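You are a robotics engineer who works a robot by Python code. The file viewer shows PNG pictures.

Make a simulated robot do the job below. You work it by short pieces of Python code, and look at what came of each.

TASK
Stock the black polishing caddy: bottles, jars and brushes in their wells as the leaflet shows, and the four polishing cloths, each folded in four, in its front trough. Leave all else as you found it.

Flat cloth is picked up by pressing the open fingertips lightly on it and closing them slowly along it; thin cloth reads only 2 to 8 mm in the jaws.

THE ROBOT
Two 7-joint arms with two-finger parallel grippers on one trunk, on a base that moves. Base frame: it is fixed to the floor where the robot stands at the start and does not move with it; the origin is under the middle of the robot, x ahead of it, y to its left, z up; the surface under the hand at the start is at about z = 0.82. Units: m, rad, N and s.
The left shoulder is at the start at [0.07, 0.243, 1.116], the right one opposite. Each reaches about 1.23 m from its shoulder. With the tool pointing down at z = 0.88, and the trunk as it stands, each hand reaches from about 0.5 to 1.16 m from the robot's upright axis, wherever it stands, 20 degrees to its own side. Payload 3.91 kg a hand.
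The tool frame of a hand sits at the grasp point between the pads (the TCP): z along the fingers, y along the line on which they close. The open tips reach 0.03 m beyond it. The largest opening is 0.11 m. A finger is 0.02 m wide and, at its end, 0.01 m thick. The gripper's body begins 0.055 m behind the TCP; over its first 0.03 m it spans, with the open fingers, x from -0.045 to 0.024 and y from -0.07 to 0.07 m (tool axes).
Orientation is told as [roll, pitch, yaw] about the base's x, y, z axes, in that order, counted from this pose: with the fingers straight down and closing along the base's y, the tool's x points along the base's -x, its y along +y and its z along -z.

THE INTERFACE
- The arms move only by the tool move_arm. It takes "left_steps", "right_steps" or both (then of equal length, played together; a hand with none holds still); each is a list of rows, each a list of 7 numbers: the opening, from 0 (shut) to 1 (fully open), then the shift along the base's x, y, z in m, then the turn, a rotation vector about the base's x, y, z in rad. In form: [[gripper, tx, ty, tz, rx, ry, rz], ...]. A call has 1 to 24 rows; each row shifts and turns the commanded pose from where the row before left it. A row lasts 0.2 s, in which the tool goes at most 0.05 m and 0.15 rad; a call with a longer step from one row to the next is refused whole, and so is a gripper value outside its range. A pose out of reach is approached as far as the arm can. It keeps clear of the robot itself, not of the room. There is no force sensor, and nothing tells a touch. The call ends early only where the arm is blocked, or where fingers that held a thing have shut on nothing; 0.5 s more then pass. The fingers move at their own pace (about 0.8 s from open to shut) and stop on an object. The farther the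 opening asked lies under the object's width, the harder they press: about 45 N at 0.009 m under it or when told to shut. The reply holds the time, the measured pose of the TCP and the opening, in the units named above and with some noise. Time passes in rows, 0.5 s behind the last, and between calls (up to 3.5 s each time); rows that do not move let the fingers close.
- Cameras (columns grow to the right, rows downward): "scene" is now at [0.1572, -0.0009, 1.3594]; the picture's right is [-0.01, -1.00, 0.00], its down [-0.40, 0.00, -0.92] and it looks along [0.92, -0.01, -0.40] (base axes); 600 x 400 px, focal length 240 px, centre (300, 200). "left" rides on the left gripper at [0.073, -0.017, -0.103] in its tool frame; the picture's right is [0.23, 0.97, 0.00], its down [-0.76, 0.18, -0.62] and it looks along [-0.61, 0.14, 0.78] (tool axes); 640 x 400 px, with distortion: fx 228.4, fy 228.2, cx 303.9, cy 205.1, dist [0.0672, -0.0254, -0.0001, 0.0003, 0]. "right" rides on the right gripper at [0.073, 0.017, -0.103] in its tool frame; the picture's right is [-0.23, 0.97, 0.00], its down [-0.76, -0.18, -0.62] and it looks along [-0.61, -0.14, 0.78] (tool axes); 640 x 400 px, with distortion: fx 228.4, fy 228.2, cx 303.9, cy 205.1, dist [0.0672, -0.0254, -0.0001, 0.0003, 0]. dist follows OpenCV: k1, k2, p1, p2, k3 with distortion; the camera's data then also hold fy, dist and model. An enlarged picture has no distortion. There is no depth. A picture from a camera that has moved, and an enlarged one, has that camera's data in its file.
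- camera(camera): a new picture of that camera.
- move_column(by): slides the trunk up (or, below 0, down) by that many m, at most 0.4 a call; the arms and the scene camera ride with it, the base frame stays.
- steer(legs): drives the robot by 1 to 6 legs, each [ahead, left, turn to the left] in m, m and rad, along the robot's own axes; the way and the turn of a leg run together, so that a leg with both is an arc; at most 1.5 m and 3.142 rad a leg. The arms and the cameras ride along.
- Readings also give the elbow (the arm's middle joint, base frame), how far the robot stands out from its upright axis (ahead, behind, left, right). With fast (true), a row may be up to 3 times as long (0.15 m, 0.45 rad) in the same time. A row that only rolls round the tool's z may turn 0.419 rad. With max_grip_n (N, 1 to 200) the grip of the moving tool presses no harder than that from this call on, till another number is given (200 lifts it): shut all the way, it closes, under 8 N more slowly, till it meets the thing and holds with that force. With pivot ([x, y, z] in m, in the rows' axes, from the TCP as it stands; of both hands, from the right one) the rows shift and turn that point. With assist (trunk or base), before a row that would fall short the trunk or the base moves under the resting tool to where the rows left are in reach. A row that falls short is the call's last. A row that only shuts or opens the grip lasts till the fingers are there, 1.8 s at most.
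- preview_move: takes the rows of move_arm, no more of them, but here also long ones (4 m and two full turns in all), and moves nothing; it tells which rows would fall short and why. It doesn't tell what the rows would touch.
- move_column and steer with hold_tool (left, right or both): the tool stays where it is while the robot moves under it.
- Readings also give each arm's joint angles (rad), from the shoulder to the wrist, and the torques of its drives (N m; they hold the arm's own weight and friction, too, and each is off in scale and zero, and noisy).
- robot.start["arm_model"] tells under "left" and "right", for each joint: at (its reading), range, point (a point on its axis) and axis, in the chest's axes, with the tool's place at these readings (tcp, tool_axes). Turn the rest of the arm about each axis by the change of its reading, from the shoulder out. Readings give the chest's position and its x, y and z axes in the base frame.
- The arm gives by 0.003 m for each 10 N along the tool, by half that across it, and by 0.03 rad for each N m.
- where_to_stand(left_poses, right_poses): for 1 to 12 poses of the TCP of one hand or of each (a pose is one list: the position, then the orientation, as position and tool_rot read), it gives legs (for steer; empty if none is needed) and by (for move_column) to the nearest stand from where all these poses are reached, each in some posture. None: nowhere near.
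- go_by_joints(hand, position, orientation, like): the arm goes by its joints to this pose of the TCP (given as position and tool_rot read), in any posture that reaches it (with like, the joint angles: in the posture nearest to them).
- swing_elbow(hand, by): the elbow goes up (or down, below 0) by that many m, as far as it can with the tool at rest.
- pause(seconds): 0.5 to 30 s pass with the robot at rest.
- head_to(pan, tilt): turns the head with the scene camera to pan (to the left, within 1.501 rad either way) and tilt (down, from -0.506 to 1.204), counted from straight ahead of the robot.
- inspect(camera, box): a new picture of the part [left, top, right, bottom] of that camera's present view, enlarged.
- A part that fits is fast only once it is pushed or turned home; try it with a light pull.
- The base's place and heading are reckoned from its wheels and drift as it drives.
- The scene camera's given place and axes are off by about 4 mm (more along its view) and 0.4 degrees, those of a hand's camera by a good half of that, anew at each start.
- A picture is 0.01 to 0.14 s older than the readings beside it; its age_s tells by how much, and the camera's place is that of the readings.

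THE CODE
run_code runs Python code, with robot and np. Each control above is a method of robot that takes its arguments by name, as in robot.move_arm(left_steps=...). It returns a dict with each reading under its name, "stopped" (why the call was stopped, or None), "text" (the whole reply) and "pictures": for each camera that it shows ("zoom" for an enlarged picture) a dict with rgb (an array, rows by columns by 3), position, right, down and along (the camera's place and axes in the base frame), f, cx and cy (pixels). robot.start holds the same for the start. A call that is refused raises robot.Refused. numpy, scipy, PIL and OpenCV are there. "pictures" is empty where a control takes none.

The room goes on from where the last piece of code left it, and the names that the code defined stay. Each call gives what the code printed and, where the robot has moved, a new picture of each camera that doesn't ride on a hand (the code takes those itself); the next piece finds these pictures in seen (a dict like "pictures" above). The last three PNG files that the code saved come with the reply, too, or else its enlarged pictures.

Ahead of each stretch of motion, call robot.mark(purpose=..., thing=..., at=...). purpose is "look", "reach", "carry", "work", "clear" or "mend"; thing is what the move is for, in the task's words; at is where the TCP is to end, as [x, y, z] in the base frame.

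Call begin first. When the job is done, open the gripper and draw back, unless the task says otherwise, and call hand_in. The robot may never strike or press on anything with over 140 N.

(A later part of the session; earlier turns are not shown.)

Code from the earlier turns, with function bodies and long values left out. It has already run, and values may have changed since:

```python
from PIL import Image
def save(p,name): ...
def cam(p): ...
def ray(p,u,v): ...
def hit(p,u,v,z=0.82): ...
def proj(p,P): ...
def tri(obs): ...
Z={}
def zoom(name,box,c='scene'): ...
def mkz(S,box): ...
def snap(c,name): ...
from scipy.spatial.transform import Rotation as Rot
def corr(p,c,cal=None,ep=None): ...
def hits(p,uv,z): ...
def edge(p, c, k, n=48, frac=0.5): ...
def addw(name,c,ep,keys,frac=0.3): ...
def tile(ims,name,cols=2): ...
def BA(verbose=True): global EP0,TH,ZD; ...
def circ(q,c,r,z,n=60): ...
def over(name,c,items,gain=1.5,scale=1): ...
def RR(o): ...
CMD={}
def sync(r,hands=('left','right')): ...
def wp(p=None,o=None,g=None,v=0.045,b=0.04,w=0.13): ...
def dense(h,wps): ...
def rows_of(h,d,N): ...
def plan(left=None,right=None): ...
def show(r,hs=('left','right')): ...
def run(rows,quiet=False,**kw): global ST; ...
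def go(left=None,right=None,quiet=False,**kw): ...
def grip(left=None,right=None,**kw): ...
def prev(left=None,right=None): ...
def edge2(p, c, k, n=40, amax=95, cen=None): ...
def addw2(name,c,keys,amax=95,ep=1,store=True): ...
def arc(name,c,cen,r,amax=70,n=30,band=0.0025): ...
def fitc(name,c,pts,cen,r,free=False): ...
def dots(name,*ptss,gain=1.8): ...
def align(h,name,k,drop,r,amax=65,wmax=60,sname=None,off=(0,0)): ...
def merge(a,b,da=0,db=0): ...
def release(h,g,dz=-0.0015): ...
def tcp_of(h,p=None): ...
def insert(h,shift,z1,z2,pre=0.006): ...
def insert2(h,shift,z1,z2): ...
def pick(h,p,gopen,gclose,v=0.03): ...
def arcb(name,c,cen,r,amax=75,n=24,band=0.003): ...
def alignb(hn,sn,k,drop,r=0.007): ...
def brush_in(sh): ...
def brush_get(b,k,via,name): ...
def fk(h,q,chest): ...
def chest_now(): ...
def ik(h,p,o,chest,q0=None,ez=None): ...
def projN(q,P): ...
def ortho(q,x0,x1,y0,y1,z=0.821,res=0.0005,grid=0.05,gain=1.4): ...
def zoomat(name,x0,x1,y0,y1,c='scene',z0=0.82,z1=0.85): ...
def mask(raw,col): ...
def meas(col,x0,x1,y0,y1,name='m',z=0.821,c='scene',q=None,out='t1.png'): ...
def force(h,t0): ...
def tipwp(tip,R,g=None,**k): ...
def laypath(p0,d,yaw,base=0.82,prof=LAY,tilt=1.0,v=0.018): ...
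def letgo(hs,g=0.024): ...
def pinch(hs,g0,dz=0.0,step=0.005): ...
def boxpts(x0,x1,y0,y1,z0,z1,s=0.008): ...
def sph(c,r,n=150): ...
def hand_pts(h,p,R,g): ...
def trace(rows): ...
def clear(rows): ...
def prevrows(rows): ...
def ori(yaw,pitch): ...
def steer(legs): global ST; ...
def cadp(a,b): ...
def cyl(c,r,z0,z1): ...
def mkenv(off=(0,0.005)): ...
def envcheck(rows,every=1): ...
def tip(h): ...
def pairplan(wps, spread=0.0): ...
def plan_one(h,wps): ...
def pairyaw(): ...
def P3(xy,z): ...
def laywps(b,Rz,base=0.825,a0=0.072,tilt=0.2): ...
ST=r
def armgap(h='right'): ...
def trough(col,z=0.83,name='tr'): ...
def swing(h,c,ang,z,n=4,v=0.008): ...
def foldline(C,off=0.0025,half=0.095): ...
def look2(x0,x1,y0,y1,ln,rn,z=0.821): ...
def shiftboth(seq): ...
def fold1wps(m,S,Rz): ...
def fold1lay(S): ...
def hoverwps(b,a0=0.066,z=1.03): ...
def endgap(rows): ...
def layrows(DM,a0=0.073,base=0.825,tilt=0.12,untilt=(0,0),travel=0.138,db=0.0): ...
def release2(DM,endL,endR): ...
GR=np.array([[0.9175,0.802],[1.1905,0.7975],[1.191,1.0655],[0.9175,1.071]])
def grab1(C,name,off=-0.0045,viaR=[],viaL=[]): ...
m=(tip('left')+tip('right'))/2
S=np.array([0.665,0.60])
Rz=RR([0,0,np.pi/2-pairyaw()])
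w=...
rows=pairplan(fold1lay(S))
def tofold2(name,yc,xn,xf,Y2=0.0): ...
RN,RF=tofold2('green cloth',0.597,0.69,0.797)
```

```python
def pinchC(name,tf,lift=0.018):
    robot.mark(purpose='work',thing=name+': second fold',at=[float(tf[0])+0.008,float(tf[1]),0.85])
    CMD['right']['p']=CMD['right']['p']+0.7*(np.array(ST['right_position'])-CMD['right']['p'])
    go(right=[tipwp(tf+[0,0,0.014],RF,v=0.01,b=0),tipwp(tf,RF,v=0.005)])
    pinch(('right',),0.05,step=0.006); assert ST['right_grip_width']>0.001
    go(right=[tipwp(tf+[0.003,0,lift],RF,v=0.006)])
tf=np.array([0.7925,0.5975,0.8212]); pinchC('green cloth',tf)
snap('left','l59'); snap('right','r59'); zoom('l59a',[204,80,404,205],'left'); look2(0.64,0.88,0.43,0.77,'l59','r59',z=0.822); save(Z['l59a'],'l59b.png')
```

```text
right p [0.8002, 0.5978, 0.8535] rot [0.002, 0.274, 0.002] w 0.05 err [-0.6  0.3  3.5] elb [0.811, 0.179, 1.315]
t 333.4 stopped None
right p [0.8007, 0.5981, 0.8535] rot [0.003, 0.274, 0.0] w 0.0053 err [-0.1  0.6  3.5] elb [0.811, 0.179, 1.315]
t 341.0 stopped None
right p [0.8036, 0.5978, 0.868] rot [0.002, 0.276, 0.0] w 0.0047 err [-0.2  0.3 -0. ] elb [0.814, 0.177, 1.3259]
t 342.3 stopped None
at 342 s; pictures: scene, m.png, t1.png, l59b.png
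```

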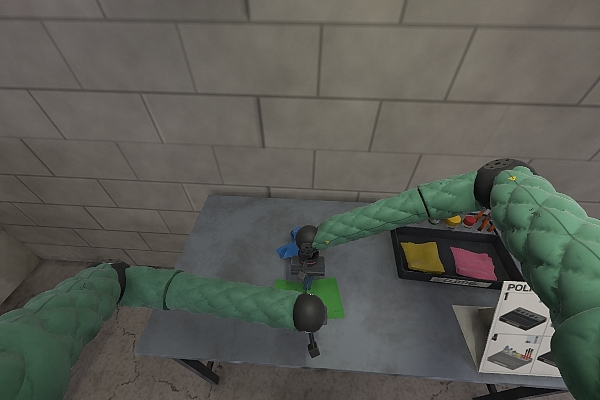

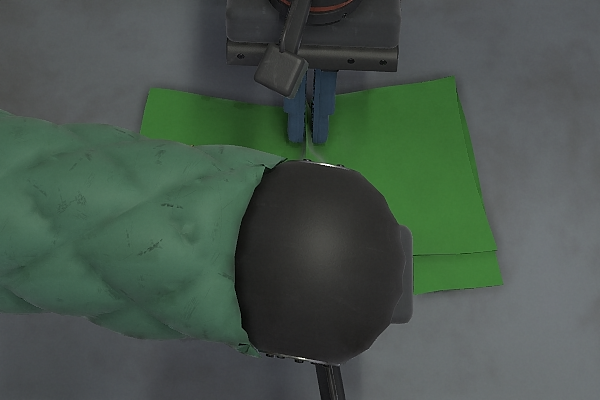

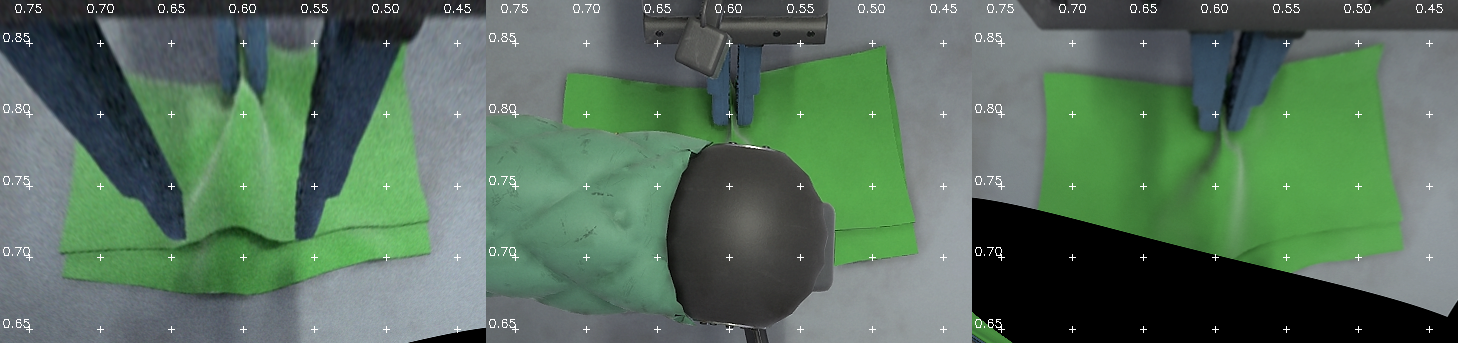

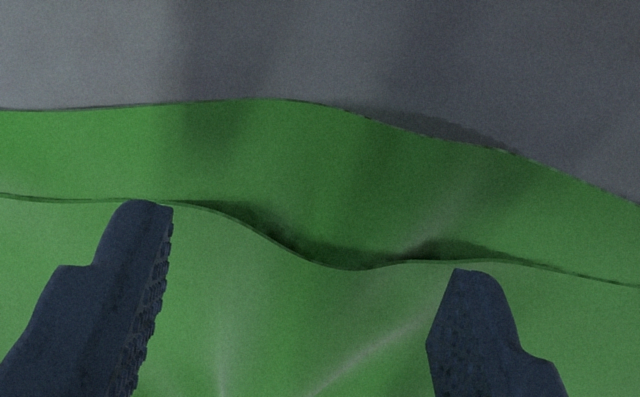

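```python
RN,RF2=ori(0.03,-0.27),ori(0.0,0.39); tf2=tip('right')
tn=np.array([0.7148,0.598,0.8206])
CMD['left']['p']=CMD['left']['p']+0.7*(np.array(ST['left_position'])-CMD['left']['p'])
rows=merge(plan(left=[tipwp([0.708,0.598,0.855],RN,0.05,v=0.012,b=0.008),tipwp(tn+[0,0,0.016],RN,v=0.01,b=0.002),tipwp(tn,RN,v=0.005)]),plan(right=[tipwp(tf2+[0.002,0,0],RF2,w=0.04,v=0.002)]))
g=clear(rows); assert g>0.018; run(rows); zoom('l60a',[204,90,404,215],'left')
```

```text
n 8 hand gap [0.026 0.022 0.025 0.028 0.029 0.03  0.031 0.032] lowest 0.8179
left p [0.7072, 0.5978, 0.8528] rot [-0.003, -0.276, 0.031] w 0.05 err [0.4 0.  3.3] elb [0.648, 1.093, 1.103]
right p [0.8083, 0.5979, 0.8667] rot [0.002, 0.389, 0.002] w 0.0047 err [-0.6  0.4 -0.2] elb [0.812, 0.179, 1.316]
t 344.4 stopped None
at 344 s; pictures: scene, l60a.png
```

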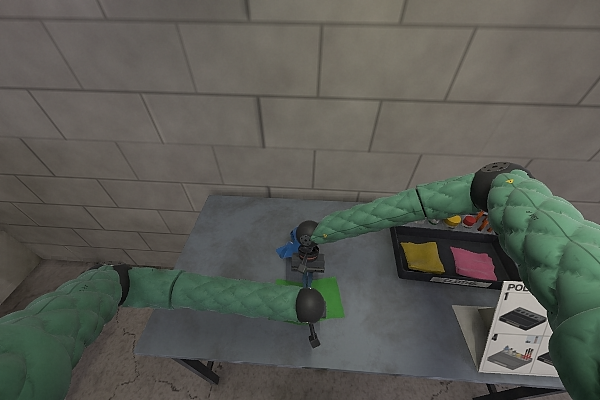

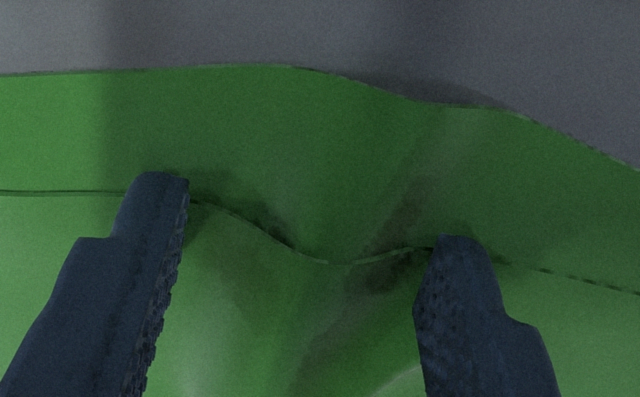

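```python
pinch(('left',),0.05,step=0.006)
zoom('l61a',[184,70,424,220],'left'); snap('left','l61'); snap('right','r61'); look2(0.64,0.88,0.43,0.77,'l61','r61',z=0.822); save(Z['l61a'],'l61b.png')
```

```text
left p [0.7076, 0.5972, 0.8528] rot [-0.007, -0.272, 0.03] w 0.0053 err [ 0.8 -0.6  3.3] elb [0.648, 1.093, 1.103]
t 350.9 stopped None
at 351 s; pictures: scene, m.png, t1.png, l61b.png
```

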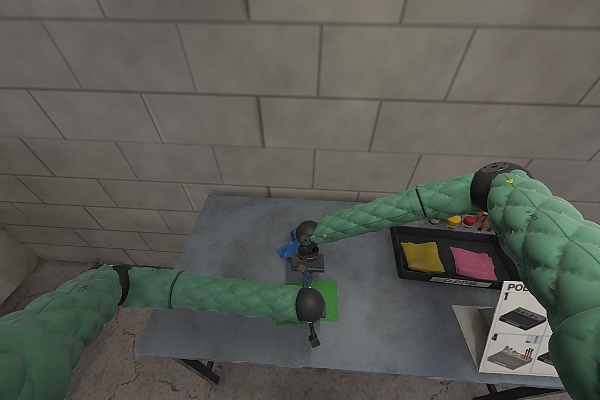

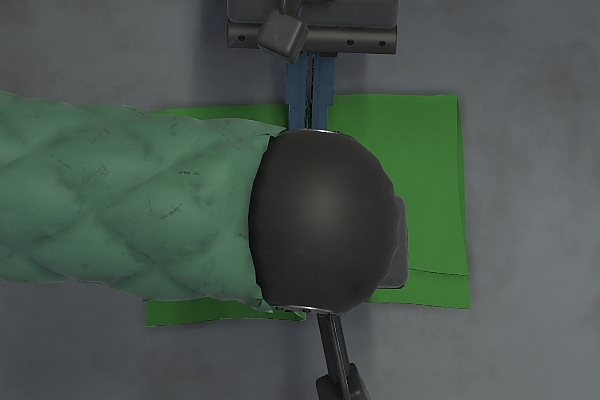

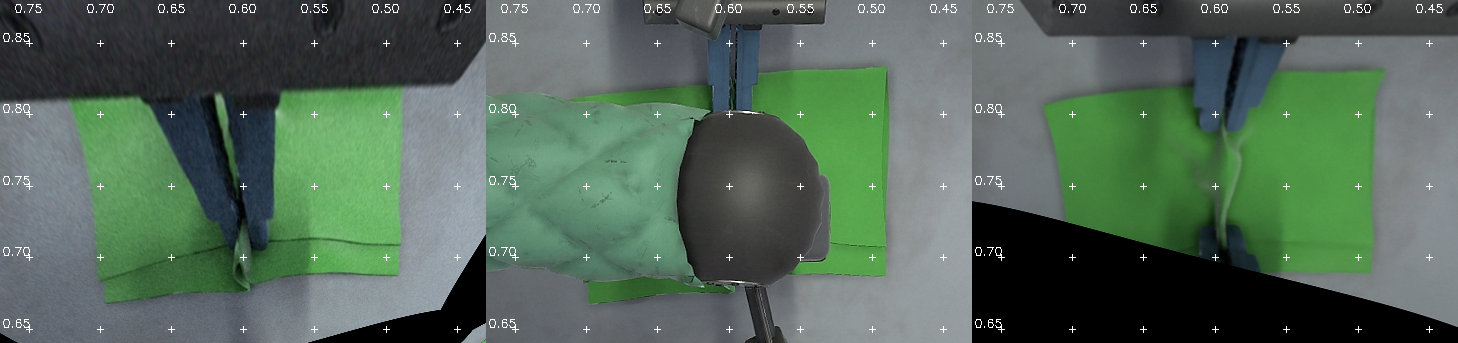

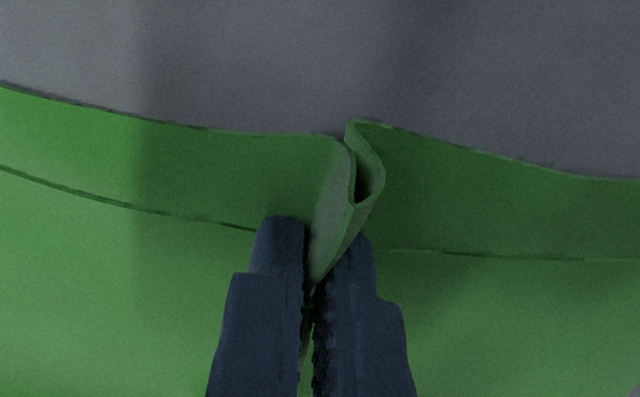

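```python
def lift2(name,DM,sep,b,at):
    robot.mark(purpose='carry',thing=name,at=at)
    for h in ('left','right'): CMD[h]['p'][:2]=CMD[h]['p'][:2]+0.7*(np.array(ST[h+'_position'])-CMD[h]['p'])[:2]
    tl,tr=tip('left'),tip('right'); u=(tr-tl)[:2]; d=np.linalg.norm(u); u/=d; e=(sep-d)/2; print(d)
    go([tipwp([tl[0]-e*u[0],tl[1]-e*u[1],1.03-DM],CMD['left']['R'],v=0.022)],[tipwp([tr[0]+e*u[0],tr[1]+e*u[1],1.03],CMD['right']['R'],v=0.022)])
    hw,Rz=hoverwps(b,a0=0.066,z=1.04); rows=pairplan(hw); g=clear(rows); envcheck(rows); prevrows(rows); assert g>0.018
    run(rows)
DM=0.009
lift2('green cloth',DM,0.087,0.097,[1.02,0.08,1.07])
snap('left','l62'); snap('right','r62'); zoom('s62',[375,170,505,257])
```

```text
0.08171756182136063
left p [0.7033, 0.5972, 1.0494] rot [-0.005, -0.272, 0.03] w 0.0051 err [-1.4 -0.2 -0.5] elb [0.704, 1.087, 1.157]
right p [0.8115, 0.5973, 1.0573] rot [0.002, 0.391, 0.002] w 0.0032 err [ 0.4 -0.6 -0.4] elb [0.815, 0.137, 1.427]
t 354.1 stopped None
n 18 hand gap [0.033 0.033 0.033 0.033 0.033 0.033 0.033 0.033 0.033 0.033 0.033 0.033 0.033 0.033 0.033 0.033 0.033 0.033] lowest 1.0189
walls min 0.152 at row 15 last 0.157
items min 0.088 at row 17 last 0.088
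leaf min 0.186 at row 12 last 0.218
every row is in reach
left p [1.0205, 0.1834, 1.0595] rot [0.0, -0.274, -1.614] w 0.0049 err [-0.5 -1.1 -0.4] elb [0.82, 0.705, 1.289]
right p [1.0149, 0.0771, 1.0677] rot [0.005, 0.386, -1.642] w 0.0032 err [ 1.2 -1.3 -0. ] elb [0.557, -0.127, 1.451]
t 359.6 stopped None
at 361 s; pictures: scene, l62.png, r62.png, s62.png
```

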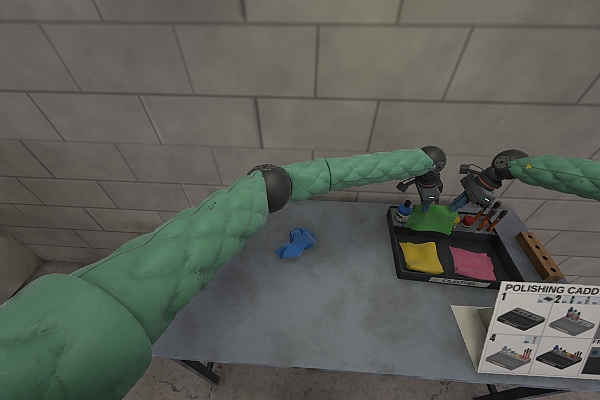

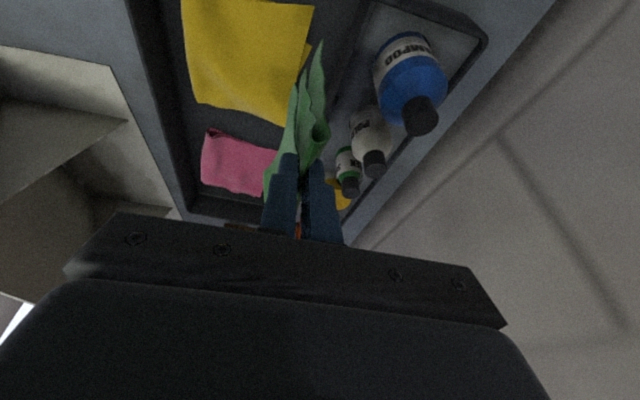

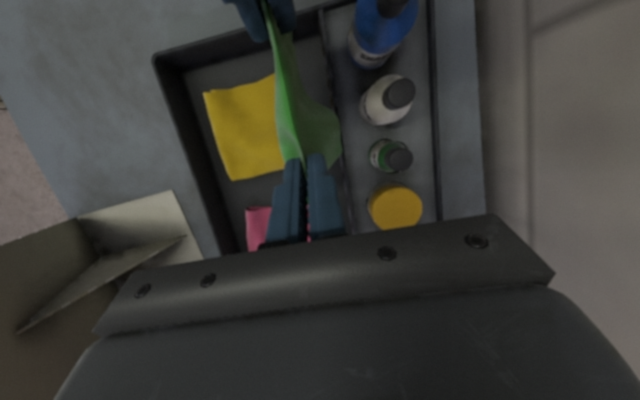

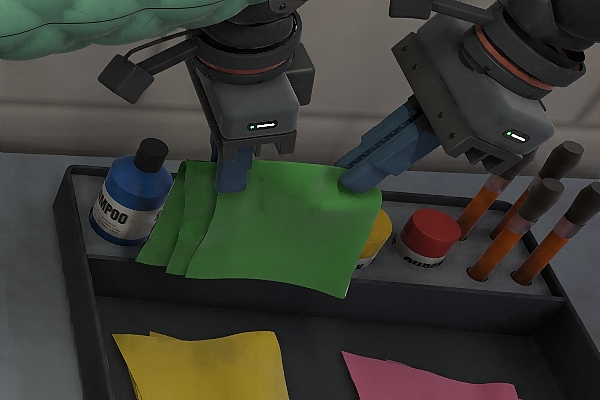

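```python
rows=layrows(DM,base=0.836,untilt=(0,0),tilt=0.12,travel=0.136); g=clear(rows); envcheck(rows); prevrows(rows); eg=endgap(rows); print(eg,ST['right_joint angles'])
if g>0.017 and eg>0.068:
    robot.mark(purpose='carry',thing='green cloth',at=[0.885,0.087,0.877])
    n=len(rows['left']); run({h:v[:n-4] for h,v in rows.items()}); rest={h:v[n-4:] for h,v in rows.items()}; eg=endgap(rest); print(armgap(),eg)
    if eg>0.066: run(rest); print(armgap())
    snap('left','l63'); snap('right','r63'); zoom('s63',[375,200,505,287])
```

```text
n 17 hand gap [0.033 0.033 0.033 0.033 0.033 0.033 0.033 0.033 0.033 0.033 0.033 0.032 0.032 0.032 0.032 0.031 0.031] lowest 0.8429
walls min 0.019 at row 16 last 0.019
items min 0.047 at row 5 last 0.126
leaf min 0.088 at row 16 last 0.088
every row is in reach
0.07437140367462451 [1.559, 1.178, -1.96, 1.578, -1.187, 1.016, -1.29]
left p [0.9303, 0.1908, 0.9082] rot [0.073, -0.271, -1.63] w 0.0049 err [-1.7  0.  -0.6] elb [0.789, 0.723, 1.208]
right p [0.9182, 0.0849, 0.9138] rot [0.08, 0.391, -1.615] w 0.0032 err [ 0.6 -0.2  0.6] elb [0.527, -0.137, 1.405]
t 364.8 stopped None
0.1184197877629916 0.07386759110065559
left p [0.8962, 0.193, 0.8765] rot [0.12, -0.272, -1.649] w 0.0049 err [-1.7 -0.2 -0.2] elb [0.781, 0.729, 1.192]
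right p [0.8825, 0.087, 0.8762] rot [0.131, 0.387, -1.595] w 0.0032 err [ 0.7 -0.6  0.7] elb [0.513, -0.141, 1.394]
t 366.5 stopped None
0.07059114562908315
at 367 s; pictures: scene, l63.png, r63.png, s63.png
```

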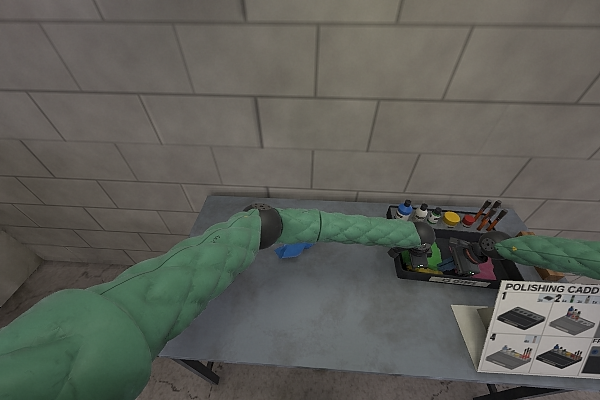

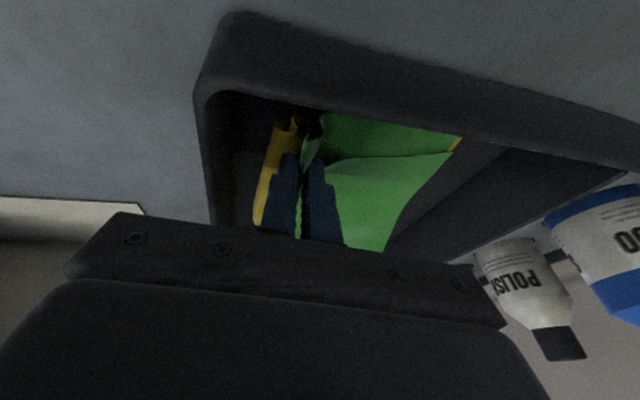

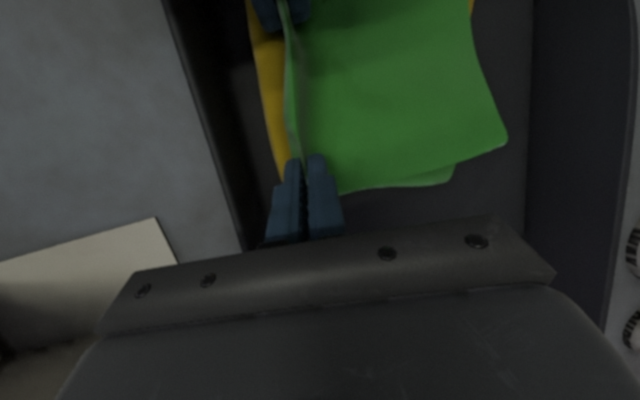

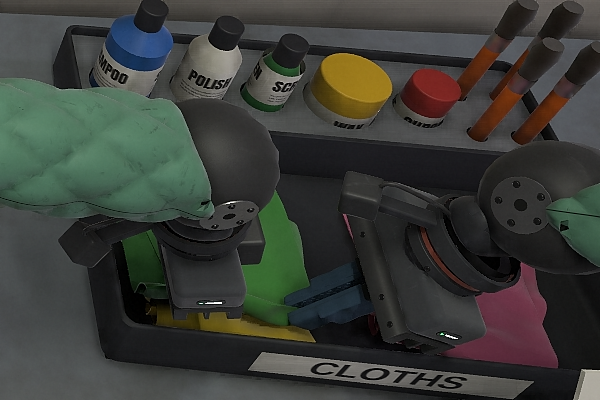

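```python
robot.mark(purpose='clear',thing='green cloth',at=[0.93,0.40,1.04])
release2(DM+0.005,[wp([0.89,0.34,1.04],b=0.06),wp([0.90,0.80,1.02],[0,0,-1.0],0.045)],[wp([0.90,0.10,1.04],[0,0.1,-np.pi/2],0.045,b=0.05),wp([0.97,0.43,1.02],[0,0,-0.3])])
snap('right','r64'); snap('left','l64'); trough('green',z=0.84)
q=zoomat('bl',0.88,1.12,0.52,0.76,z1=0.87); Image.fromarray(ortho(q,0.88,1.12,0.52,0.76,z=0.83,res=0.0004)[0]).save('t2.png')
```

```text
n 20 hand gap [0.031 0.031 0.031 0.031 0.034 0.054 0.082 0.098 0.11  0.126 0.138 0.147 0.155 0.164 0.174 0.185 0.199 0.213 0.23  0.239] lowest 0.8491
walls min 0.01 at row 2 last 0.185
items min 0.13 at row 0 last 0.227
leaf min 0.071 at row 6 last 0.333
left p [0.8998, 0.8003, 1.0203] rot [0.002, -0.004, -1.0] w 0.045 err [-0.2  0.3  0.3] elb [0.674, 1.24, 1.327]
right p [0.9704, 0.4303, 1.0209] rot [0.002, 0.002, -0.3] w 0.0458 err [0.4 0.3 0.9] elb [0.755, 0.035, 1.449]
t 372.8 stopped None
green corners NR FR FL NL [[0.886, 0.069], [1.02, 0.0685], [0.9995, 0.2175], [0.883, 0.215]] centroid [0.9439 0.1401] area 0.0196 rect [157. 148.] 89.2
at 373 s; pictures: scene, t1.png, bl.png, t2.png
```

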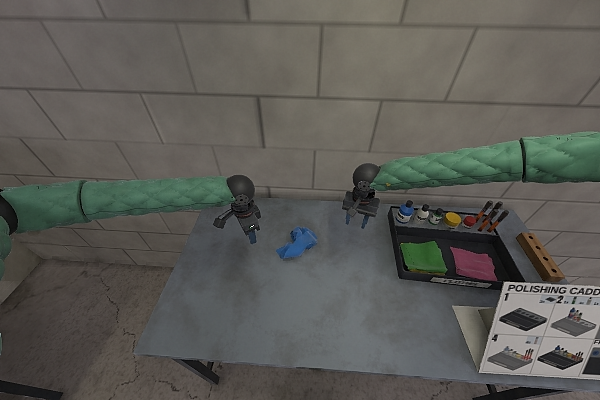

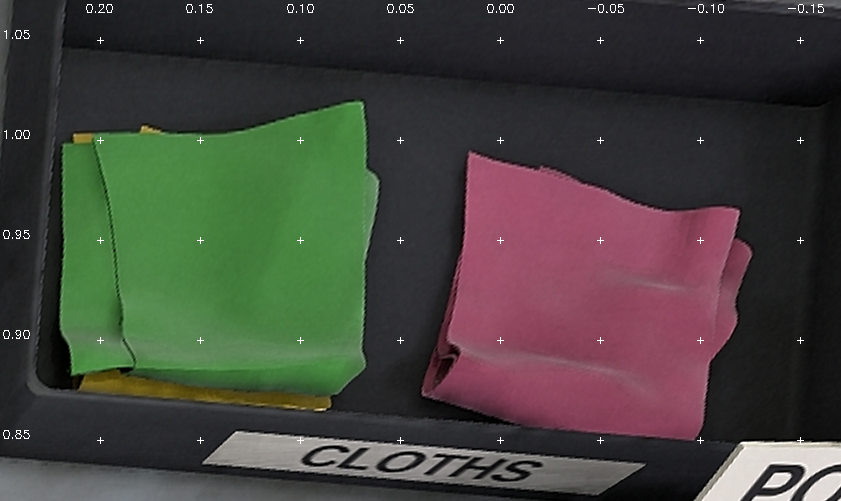

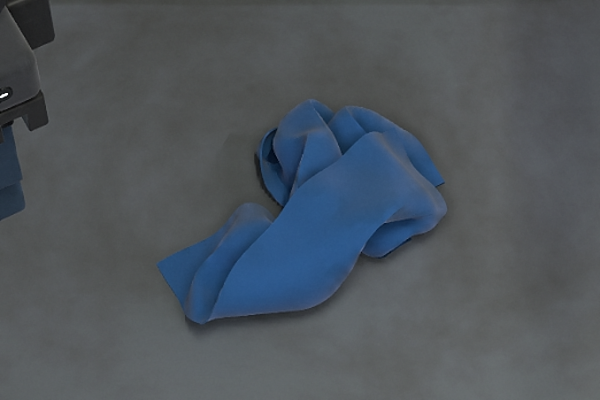

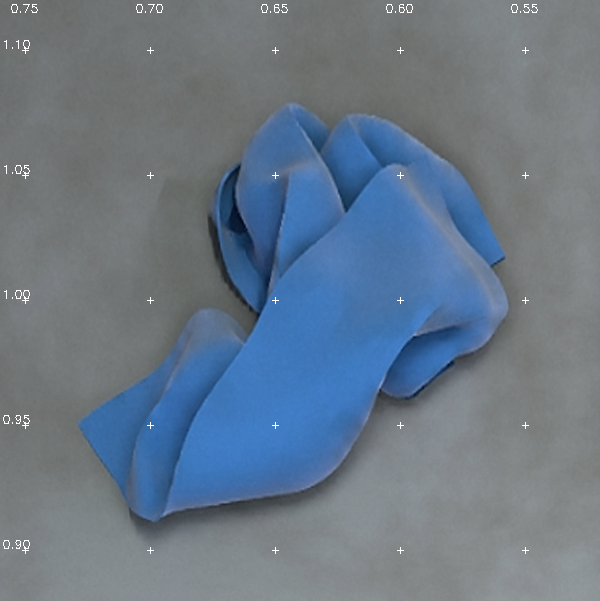

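```python
save(Z['l64'],'a.png'); save(Z['r64'],'b.png')
zoomat('lb',0.90,1.10,0.54,0.75,c='left',z1=0.86); zoomat('rb',0.90,1.10,0.54,0.75,c='right',z1=0.86)
def br(n,g=1.8): return np.clip(np.asarray(Z[n]['rgb'],float)*g,0,255)
tile([br('lb'),br('rb'),br('bl'),br('l20a')],'t1.png')
```

```text
at 373 s; pictures: lb.png, rb.png, t1.png
```

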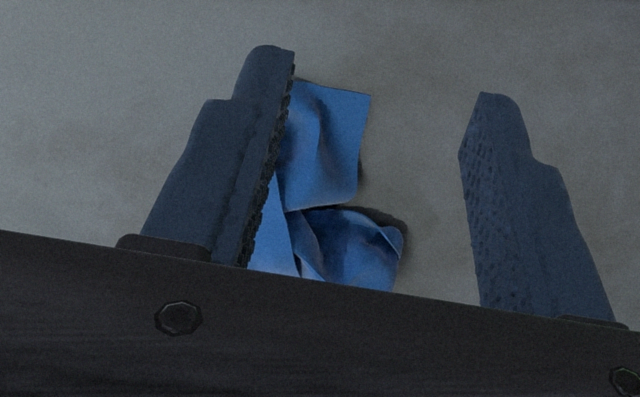

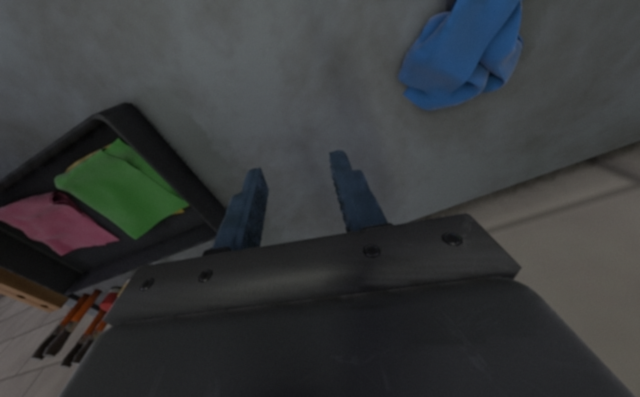

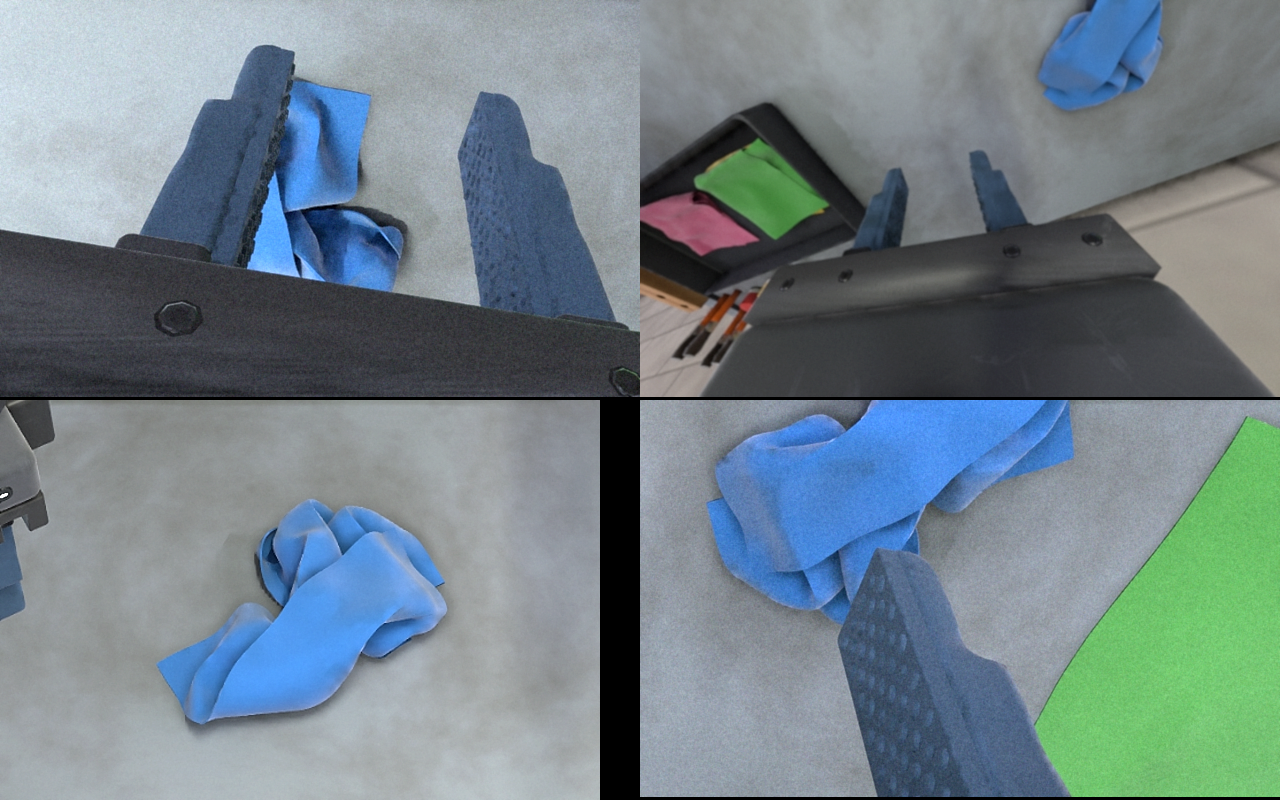

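```python
robot.mark(purpose='reach',thing='blue cloth: two corners',at=[1.035,0.56,0.92])
rows=plan([wp([0.952,0.72,0.94],[0,0,-np.pi/2-0.15],0.04,b=0.03),wp([0.952,0.72,0.905],v=0.02)],[wp([1.04,0.55,0.96],[0,0,0.75],0.04,b=0.03),wp([1.04,0.55,0.925],v=0.02)])
g=clear(rows); prevrows(rows); print(ST['right_joint angles'])
```

```text
n 11 hand gap [0.231 0.211 0.191 0.171 0.145 0.117 0.091 0.069 0.058 0.057 0.057] lowest 0.875
every row is in reach
[1.574, 0.7, -2.063, 1.854, -1.724, 1.094, -1.66]
at 373 s; pictures: scene
```

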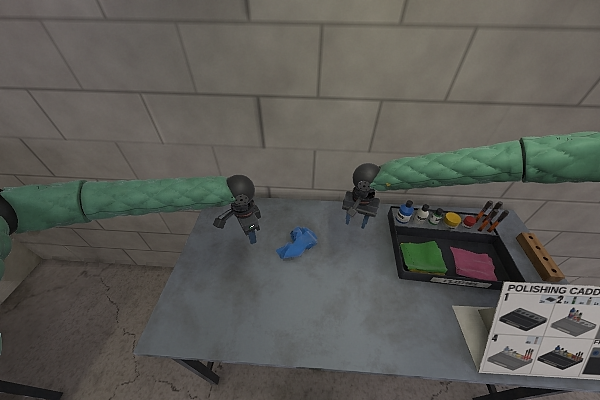

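```python
run(rows); snap('left','l65'); snap('right','r65')
zoom('l65a',[194,70,434,220],'left'); zoom('r65a',[214,70,454,220],'right')
tile([br('l65a'),br('r65a')],'t1.png')
Image.fromarray(np.hstack([ortho(corr(Z['l65a'],'left'),0.89,1.02,0.64,0.76,z=0.822,res=0.00025,grid=0.02,gain=1.8)[0],ortho(corr(Z['r65a'],'right'),0.97,1.10,0.52,0.64,z=0.822,res=0.00025,grid=0.02,gain=1.8)[0]])).save('t2.png')
```

```text
left p [0.9509, 0.7208, 0.9054] rot [-0.005, -0.005, -1.717] w 0.039 err [-1.1  0.8  0.4] elb [0.74, 1.146, 1.277]
right p [1.04, 0.5508, 0.9262] rot [0.004, -0.004, 0.747] w 0.0397 err [0.  0.8 1.2] elb [0.826, 0.173, 1.386]
t 375.4 stopped None
Traceback (most recent call last):
  File "code106", line 5, in <module>
    Image.fromarray(np.hstack([ortho(corr(Z['l65a'],'left'),0.89,1.02,0.64,0.76,z=0.822,res=0.00025,grid=0.02,gain=1.8)[0],ortho(corr(Z['r65a'],'right'),0.97,1.10,0.52,0.64,z=0.822,res=0.00025,grid=0.02,gain=1.8)[0]])).save('t2.png')
                    ~~~~~~~~~^^^^^^^^^^^^^^^^^^^^^^^^^^^^^^^^^^^^^^^^^^^^^^^^^^^^^^^^^^^^^^^^^^^^^^^^^^^^^^^^^^^^^^^^^^^^^^^^^^^^^^^^^^^^^^^^^^^^^^^^^^^^^^^^^^^^^^^^^^^^^^^^^^^^^^^^^^^^^^^^^^^^^^^^^^^^^^^^^^^^^^^^^^^^
ValueError: all the input array dimensions except for the concatenation axis must match exactly, but along dimension 0, the array at index 0 has size 520 and the array at index 1 has size 521
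at 375 s; pictures: scene, l65a.png, r65a.png, t1.png
```

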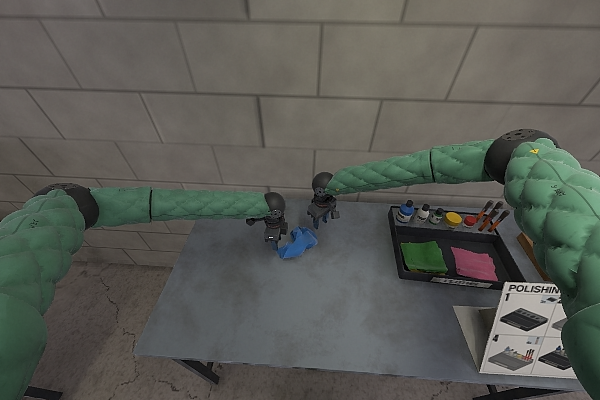

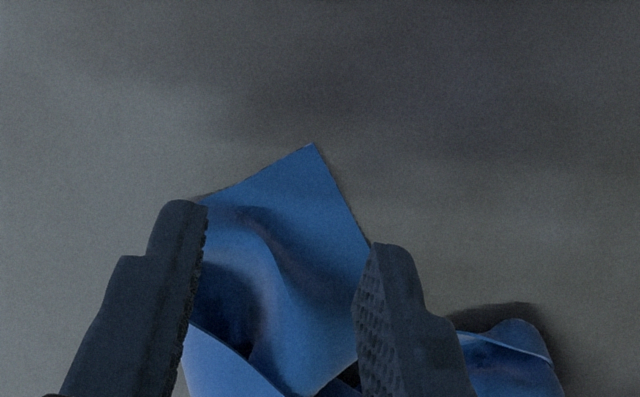

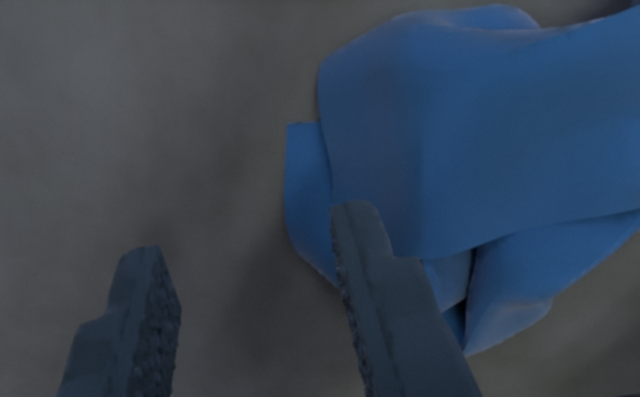

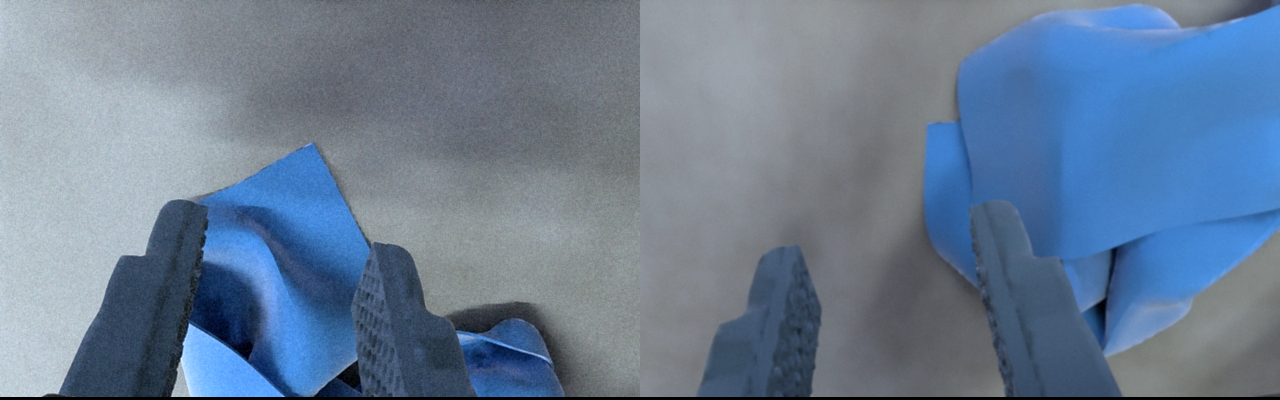

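```python
ql,qr,qs=corr(Z['l65a'],'left'),corr(Z['r65a'],'right'),corr(Z['bl'],'scene')
print('K1',tri([(ql,313,143),(qs,156,264)]),hit(ql,313,143,0.822))
print('K2',tri([(qr,288,124),(qs,444,184)]))
print('shoulder',tri([(qr,422,260),(qs,372,133)]))
print('band right end',tri([(qr,320,68),(qs,445,207)]))
q20=corr(Z['l20a'],'left')
print('l20 end',tri([(qr,422,260),(q20,152,172)]))
im=Image.fromarray(np.clip(Z['l20a']['rgb'][:260,30:330].astype(float)*2,0,255).astype(np.uint8)).resize((900,780),Image.BICUBIC); im.save('t1.png')
im=Image.fromarray(np.clip(Z['r64']['rgb'][0:125,400:560].astype(float)*2,0,255).astype(np.uint8)).resize((800,625),Image.BICUBIC); im.save('t2.png')
```

```text
K1 (array([0.9576, 0.7307, 0.8185]), [array([0.2, 0.4]), array([-0.2,  0.2])]) [0.9573 0.732  0.822 ]
K2 (array([1.0246, 0.5582, 0.8186]), [array([-0.9, -2. ]), array([-0.9, -0.7])])
shoulder (array([1.0274, 0.6043, 0.8648]), [array([-0.3, -3.4]), array([-0.8, -1.5])])
band right end (array([1.0046, 0.5575, 0.8218]), [array([-0.3, -0.5]), array([-0.2, -0.1])])
l20 end (array([1.0215, 0.593 , 0.8866]), [array([0.2, 2.1]), array([-0.4, -1.1])])
at 375 s; pictures: t1.png, t2.png
```

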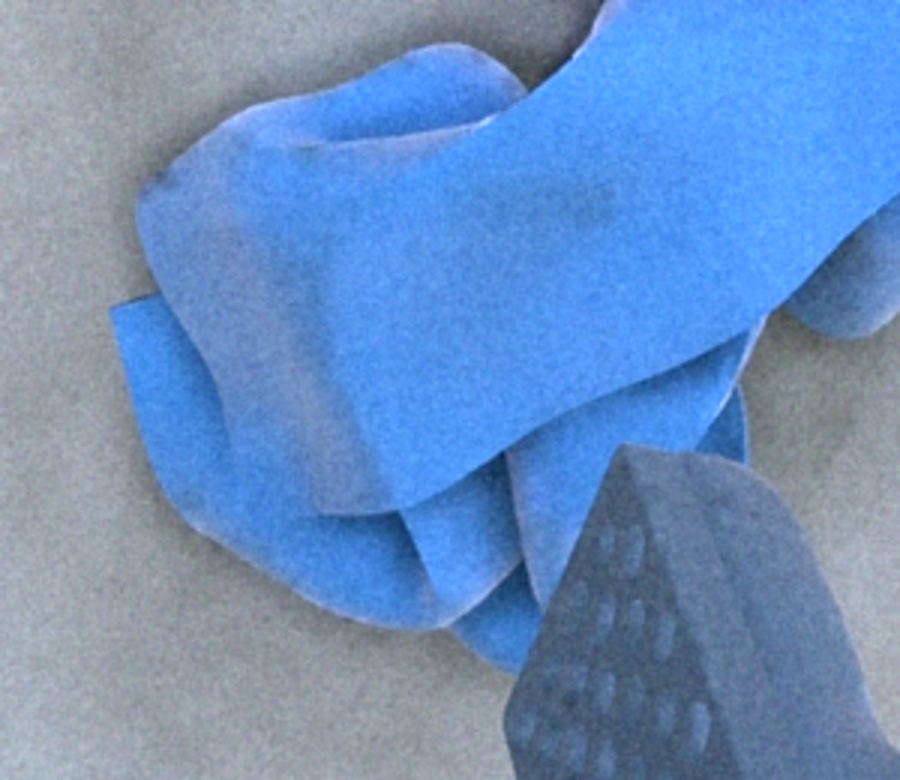

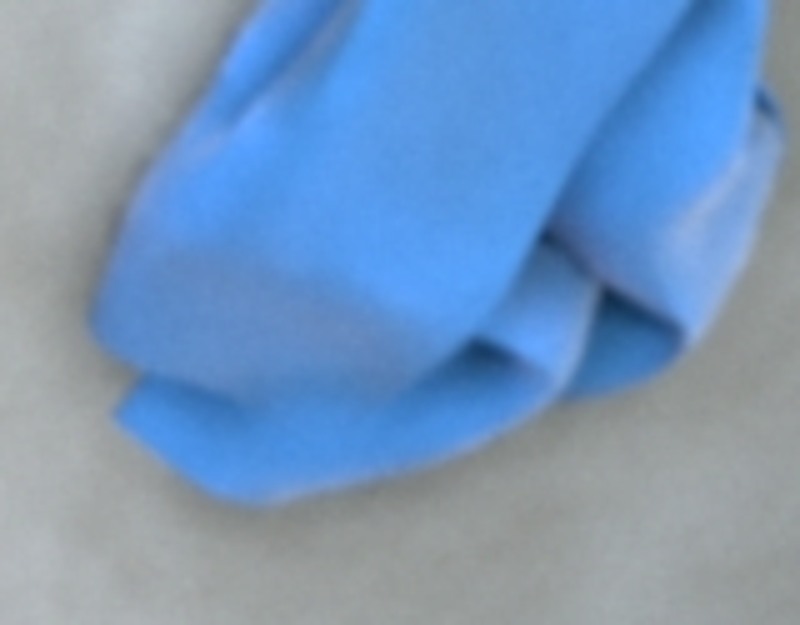

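```python
K=np.array([0.9575,0.7312]); a=hit(ql,230,186,0.821)[:2]-K; b=hit(ql,362,228,0.821)[:2]-K
dg=a/np.linalg.norm(a)+b/np.linalg.norm(b); dg/=np.linalg.norm(dg); yaw=np.arctan2(dg[1],dg[0]); c=K+0.020*dg; print(a,b,dg,yaw,c)
CMD['left']['p']=CMD['left']['p']+0.7*(np.array(ST['left_position'])-CMD['left']['p'])
robot.mark(purpose='reach',thing='blue cloth: free corner',at=[float(c[0]),float(c[1]),0.848])
rows=merge(plan(left=[wp(P3(c,0.865),[0,0,yaw],0.035,v=0.015,b=0),wp(P3(c,0.8485),v=0.005)]),plan(right=[wp([1.0,0.47,0.97],[0,0,0.75],0.045,v=0.025)]))
clear(rows); run(rows); zoom('l66a',[204,90,404,215],'left')
```

```text
[-0.0253 -0.0156] [ 0.0192 -0.0267] [-0.1963 -0.9805] -1.768362503608255 [0.9536 0.7116]
n 8 hand gap [0.061 0.07  0.081 0.097 0.116 0.127 0.128 0.128] lowest 0.8185
left p [0.9542, 0.7107, 0.8517] rot [-0.002, -0.007, -1.764] w 0.0331 err [ 0.6 -0.9  3.2] elb [0.743, 1.123, 1.253]
right p [0.9997, 0.4699, 0.9715] rot [0.004, -0.005, 0.745] w 0.0458 err [-0.3 -0.1  1.5] elb [0.79, 0.088, 1.428]
t 377.5 stopped None
at 378 s; pictures: scene, l66a.png
```

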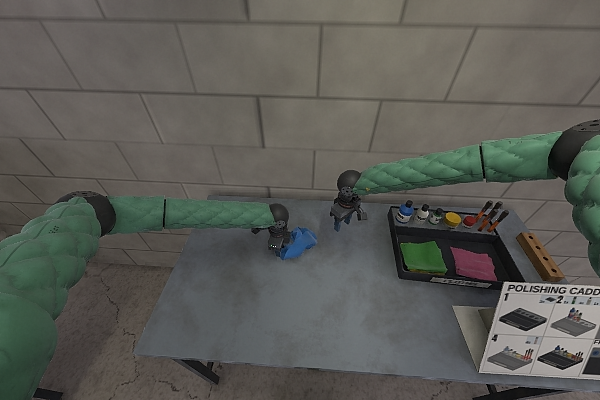

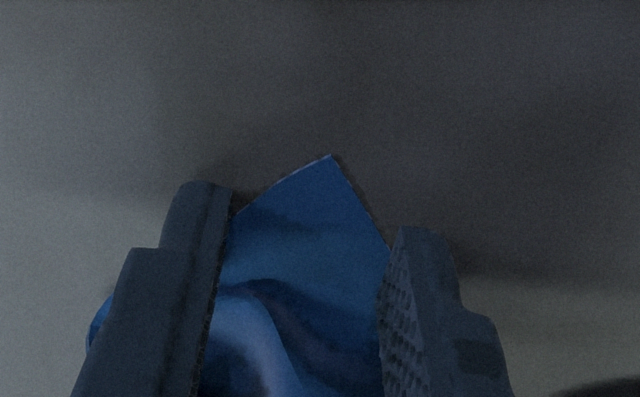

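```python
pinch(('left',),0.035,step=0.005); zoom('l67a',[204,90,404,215],'left')
assert ST['left_grip_width']>0.001
robot.mark(purpose='work',thing='blue cloth: lift by a corner to open it',at=[0.84,0.76,1.13])
go(left=[wp([0.945,0.72,0.90],v=0.015,b=0.02),wp([0.84,0.76,1.13],v=0.025)])
zoom('s67',[215,165,365,285]); snap('right','r67')
```

```text
left p [0.9544, 0.7108, 0.8518] rot [-0.002, -0.005, -1.765] w 0.0 err [ 0.8 -0.8  3.3] elb [0.743, 1.123, 1.253]
t 389.1 stopped None
Traceback (most recent call last):
  File "code109", line 3, in <module>
    assert ST['left_grip_width']>0.001
           ^^^^^^^^^^^^^^^^^^^^^^^^^^^
AssertionError
at 389 s; pictures: scene, l67a.png
```

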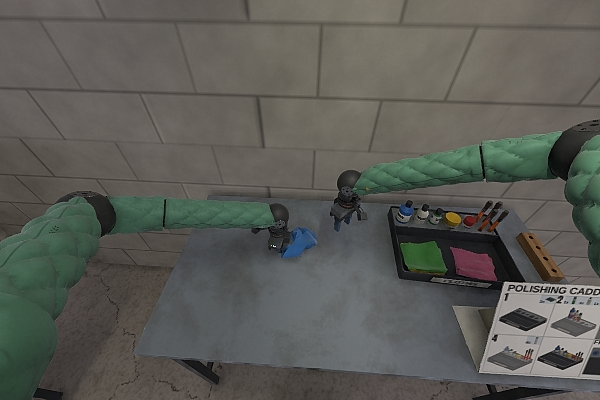

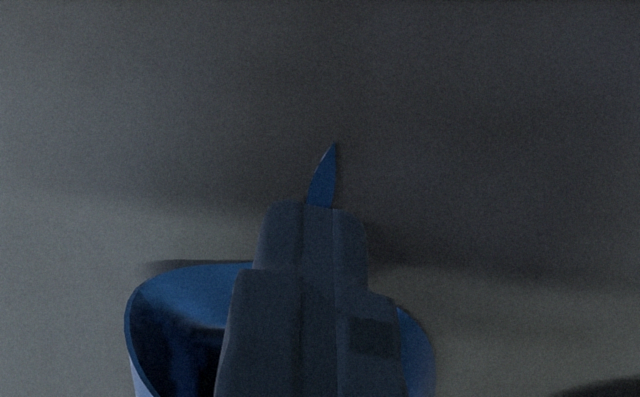

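```python
robot.mark(purpose='work',thing='blue cloth: lift by a corner to open it',at=[0.95,0.715,0.88])
go(left=[wp([0.951,0.716,0.88],v=0.012)])
zoom('l68a',[204,90,404,215],'left'); zoomat('s68',0.88,1.10,0.54,0.78,z1=0.9)
```

```text
left p [0.9514, 0.7152, 0.8804] rot [-0.003, -0.005, -1.766] w 0.0 err [ 0.4 -0.8  0.4] elb [0.741, 1.135, 1.266]
t 390.3 stopped None
at 390 s; pictures: scene, l68a.png, s68.png
```

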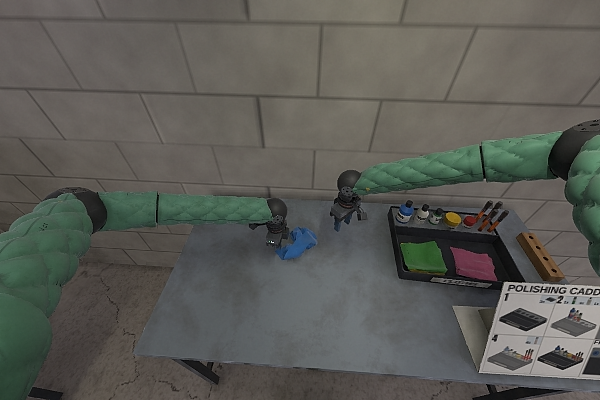

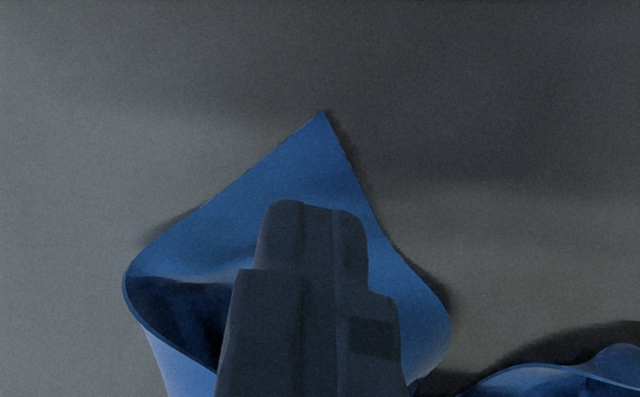

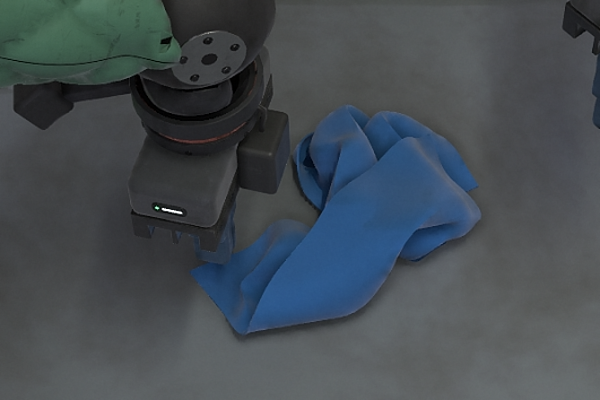

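```python
ql=corr(Z['l68a'],'left'); qs=corr(Z['s68'],'scene')
print(tri([(ql,324,112),(qs,191,270)]),hit(ql,324,112,0.822),hit(ql,170,232,0.822),hit(ql,400,250,0.822),tri([(ql,124,280),(qs,245,334)]))
Image.fromarray(np.hstack([ortho(ql,0.89,1.02,0.64,0.76,z=0.822,res=0.00025,grid=0.02,gain=2)[0],ortho(qs,0.89,1.02,0.64,0.76,z=0.822,res=0.00025,grid=0.02,gain=1.8)[0]])).save('t2.png')
```

```text
(array([0.954 , 0.733 , 0.8196]), [array([1.5, 2.2]), array([-0.8,  0.6])]) [0.9536 0.7343 0.822 ] [0.9167 0.7032 0.822 ] [0.974  0.7002 0.822 ] (array([0.9059, 0.6945, 0.8306]), [array([-0.6, -0.8]), array([ 0.3, -0.3])])
at 390 s; pictures: t2.png
```

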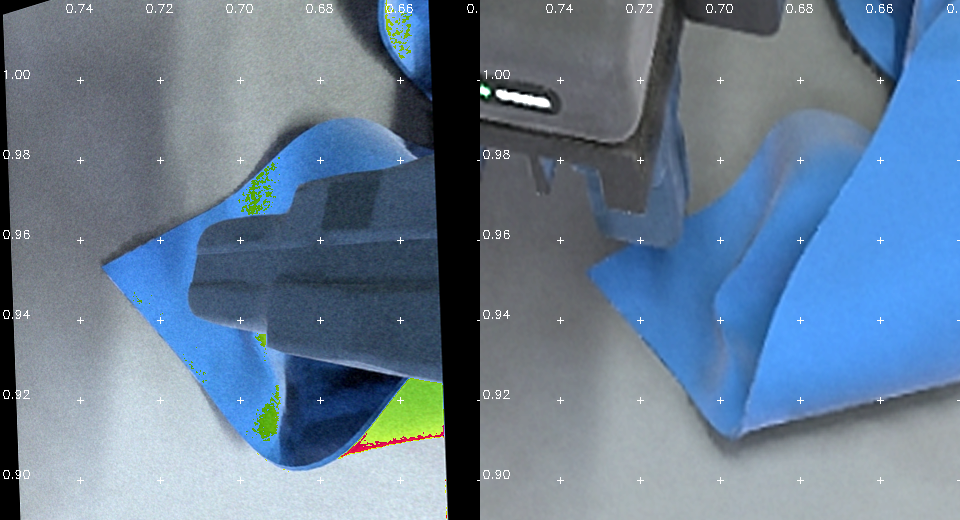

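```python
robot.mark(purpose='mend',thing='blue cloth: pinch the fold at the corner',at=[0.957,0.698,0.849])
c=[0.957,0.6985]
go(left=[wp(P3(c,0.885),[0,0,-0.42],0.032,v=0.015,b=0),wp(P3(c,0.8495),v=0.008)])
zoom('l69a',[204,90,404,215],'left')
pinch(('left',),0.032,step=0.006); zoom('l69b',[204,90,404,215],'left')
```

```text
left p [0.9571, 0.6977, 0.8517] rot [0.002, -0.002, -0.421] w 0.0321 err [ 0.1 -0.8  2.2] elb [0.717, 1.116, 1.202]
t 393.8 stopped None
left p [0.958, 0.6974, 0.8518] rot [-0.002, 0.002, -0.421] w 0.0023 err [ 1.  -1.1  2.4] elb [0.718, 1.115, 1.202]
t 400.4 stopped None
at 400 s; pictures: scene, l69a.png, l69b.png
```

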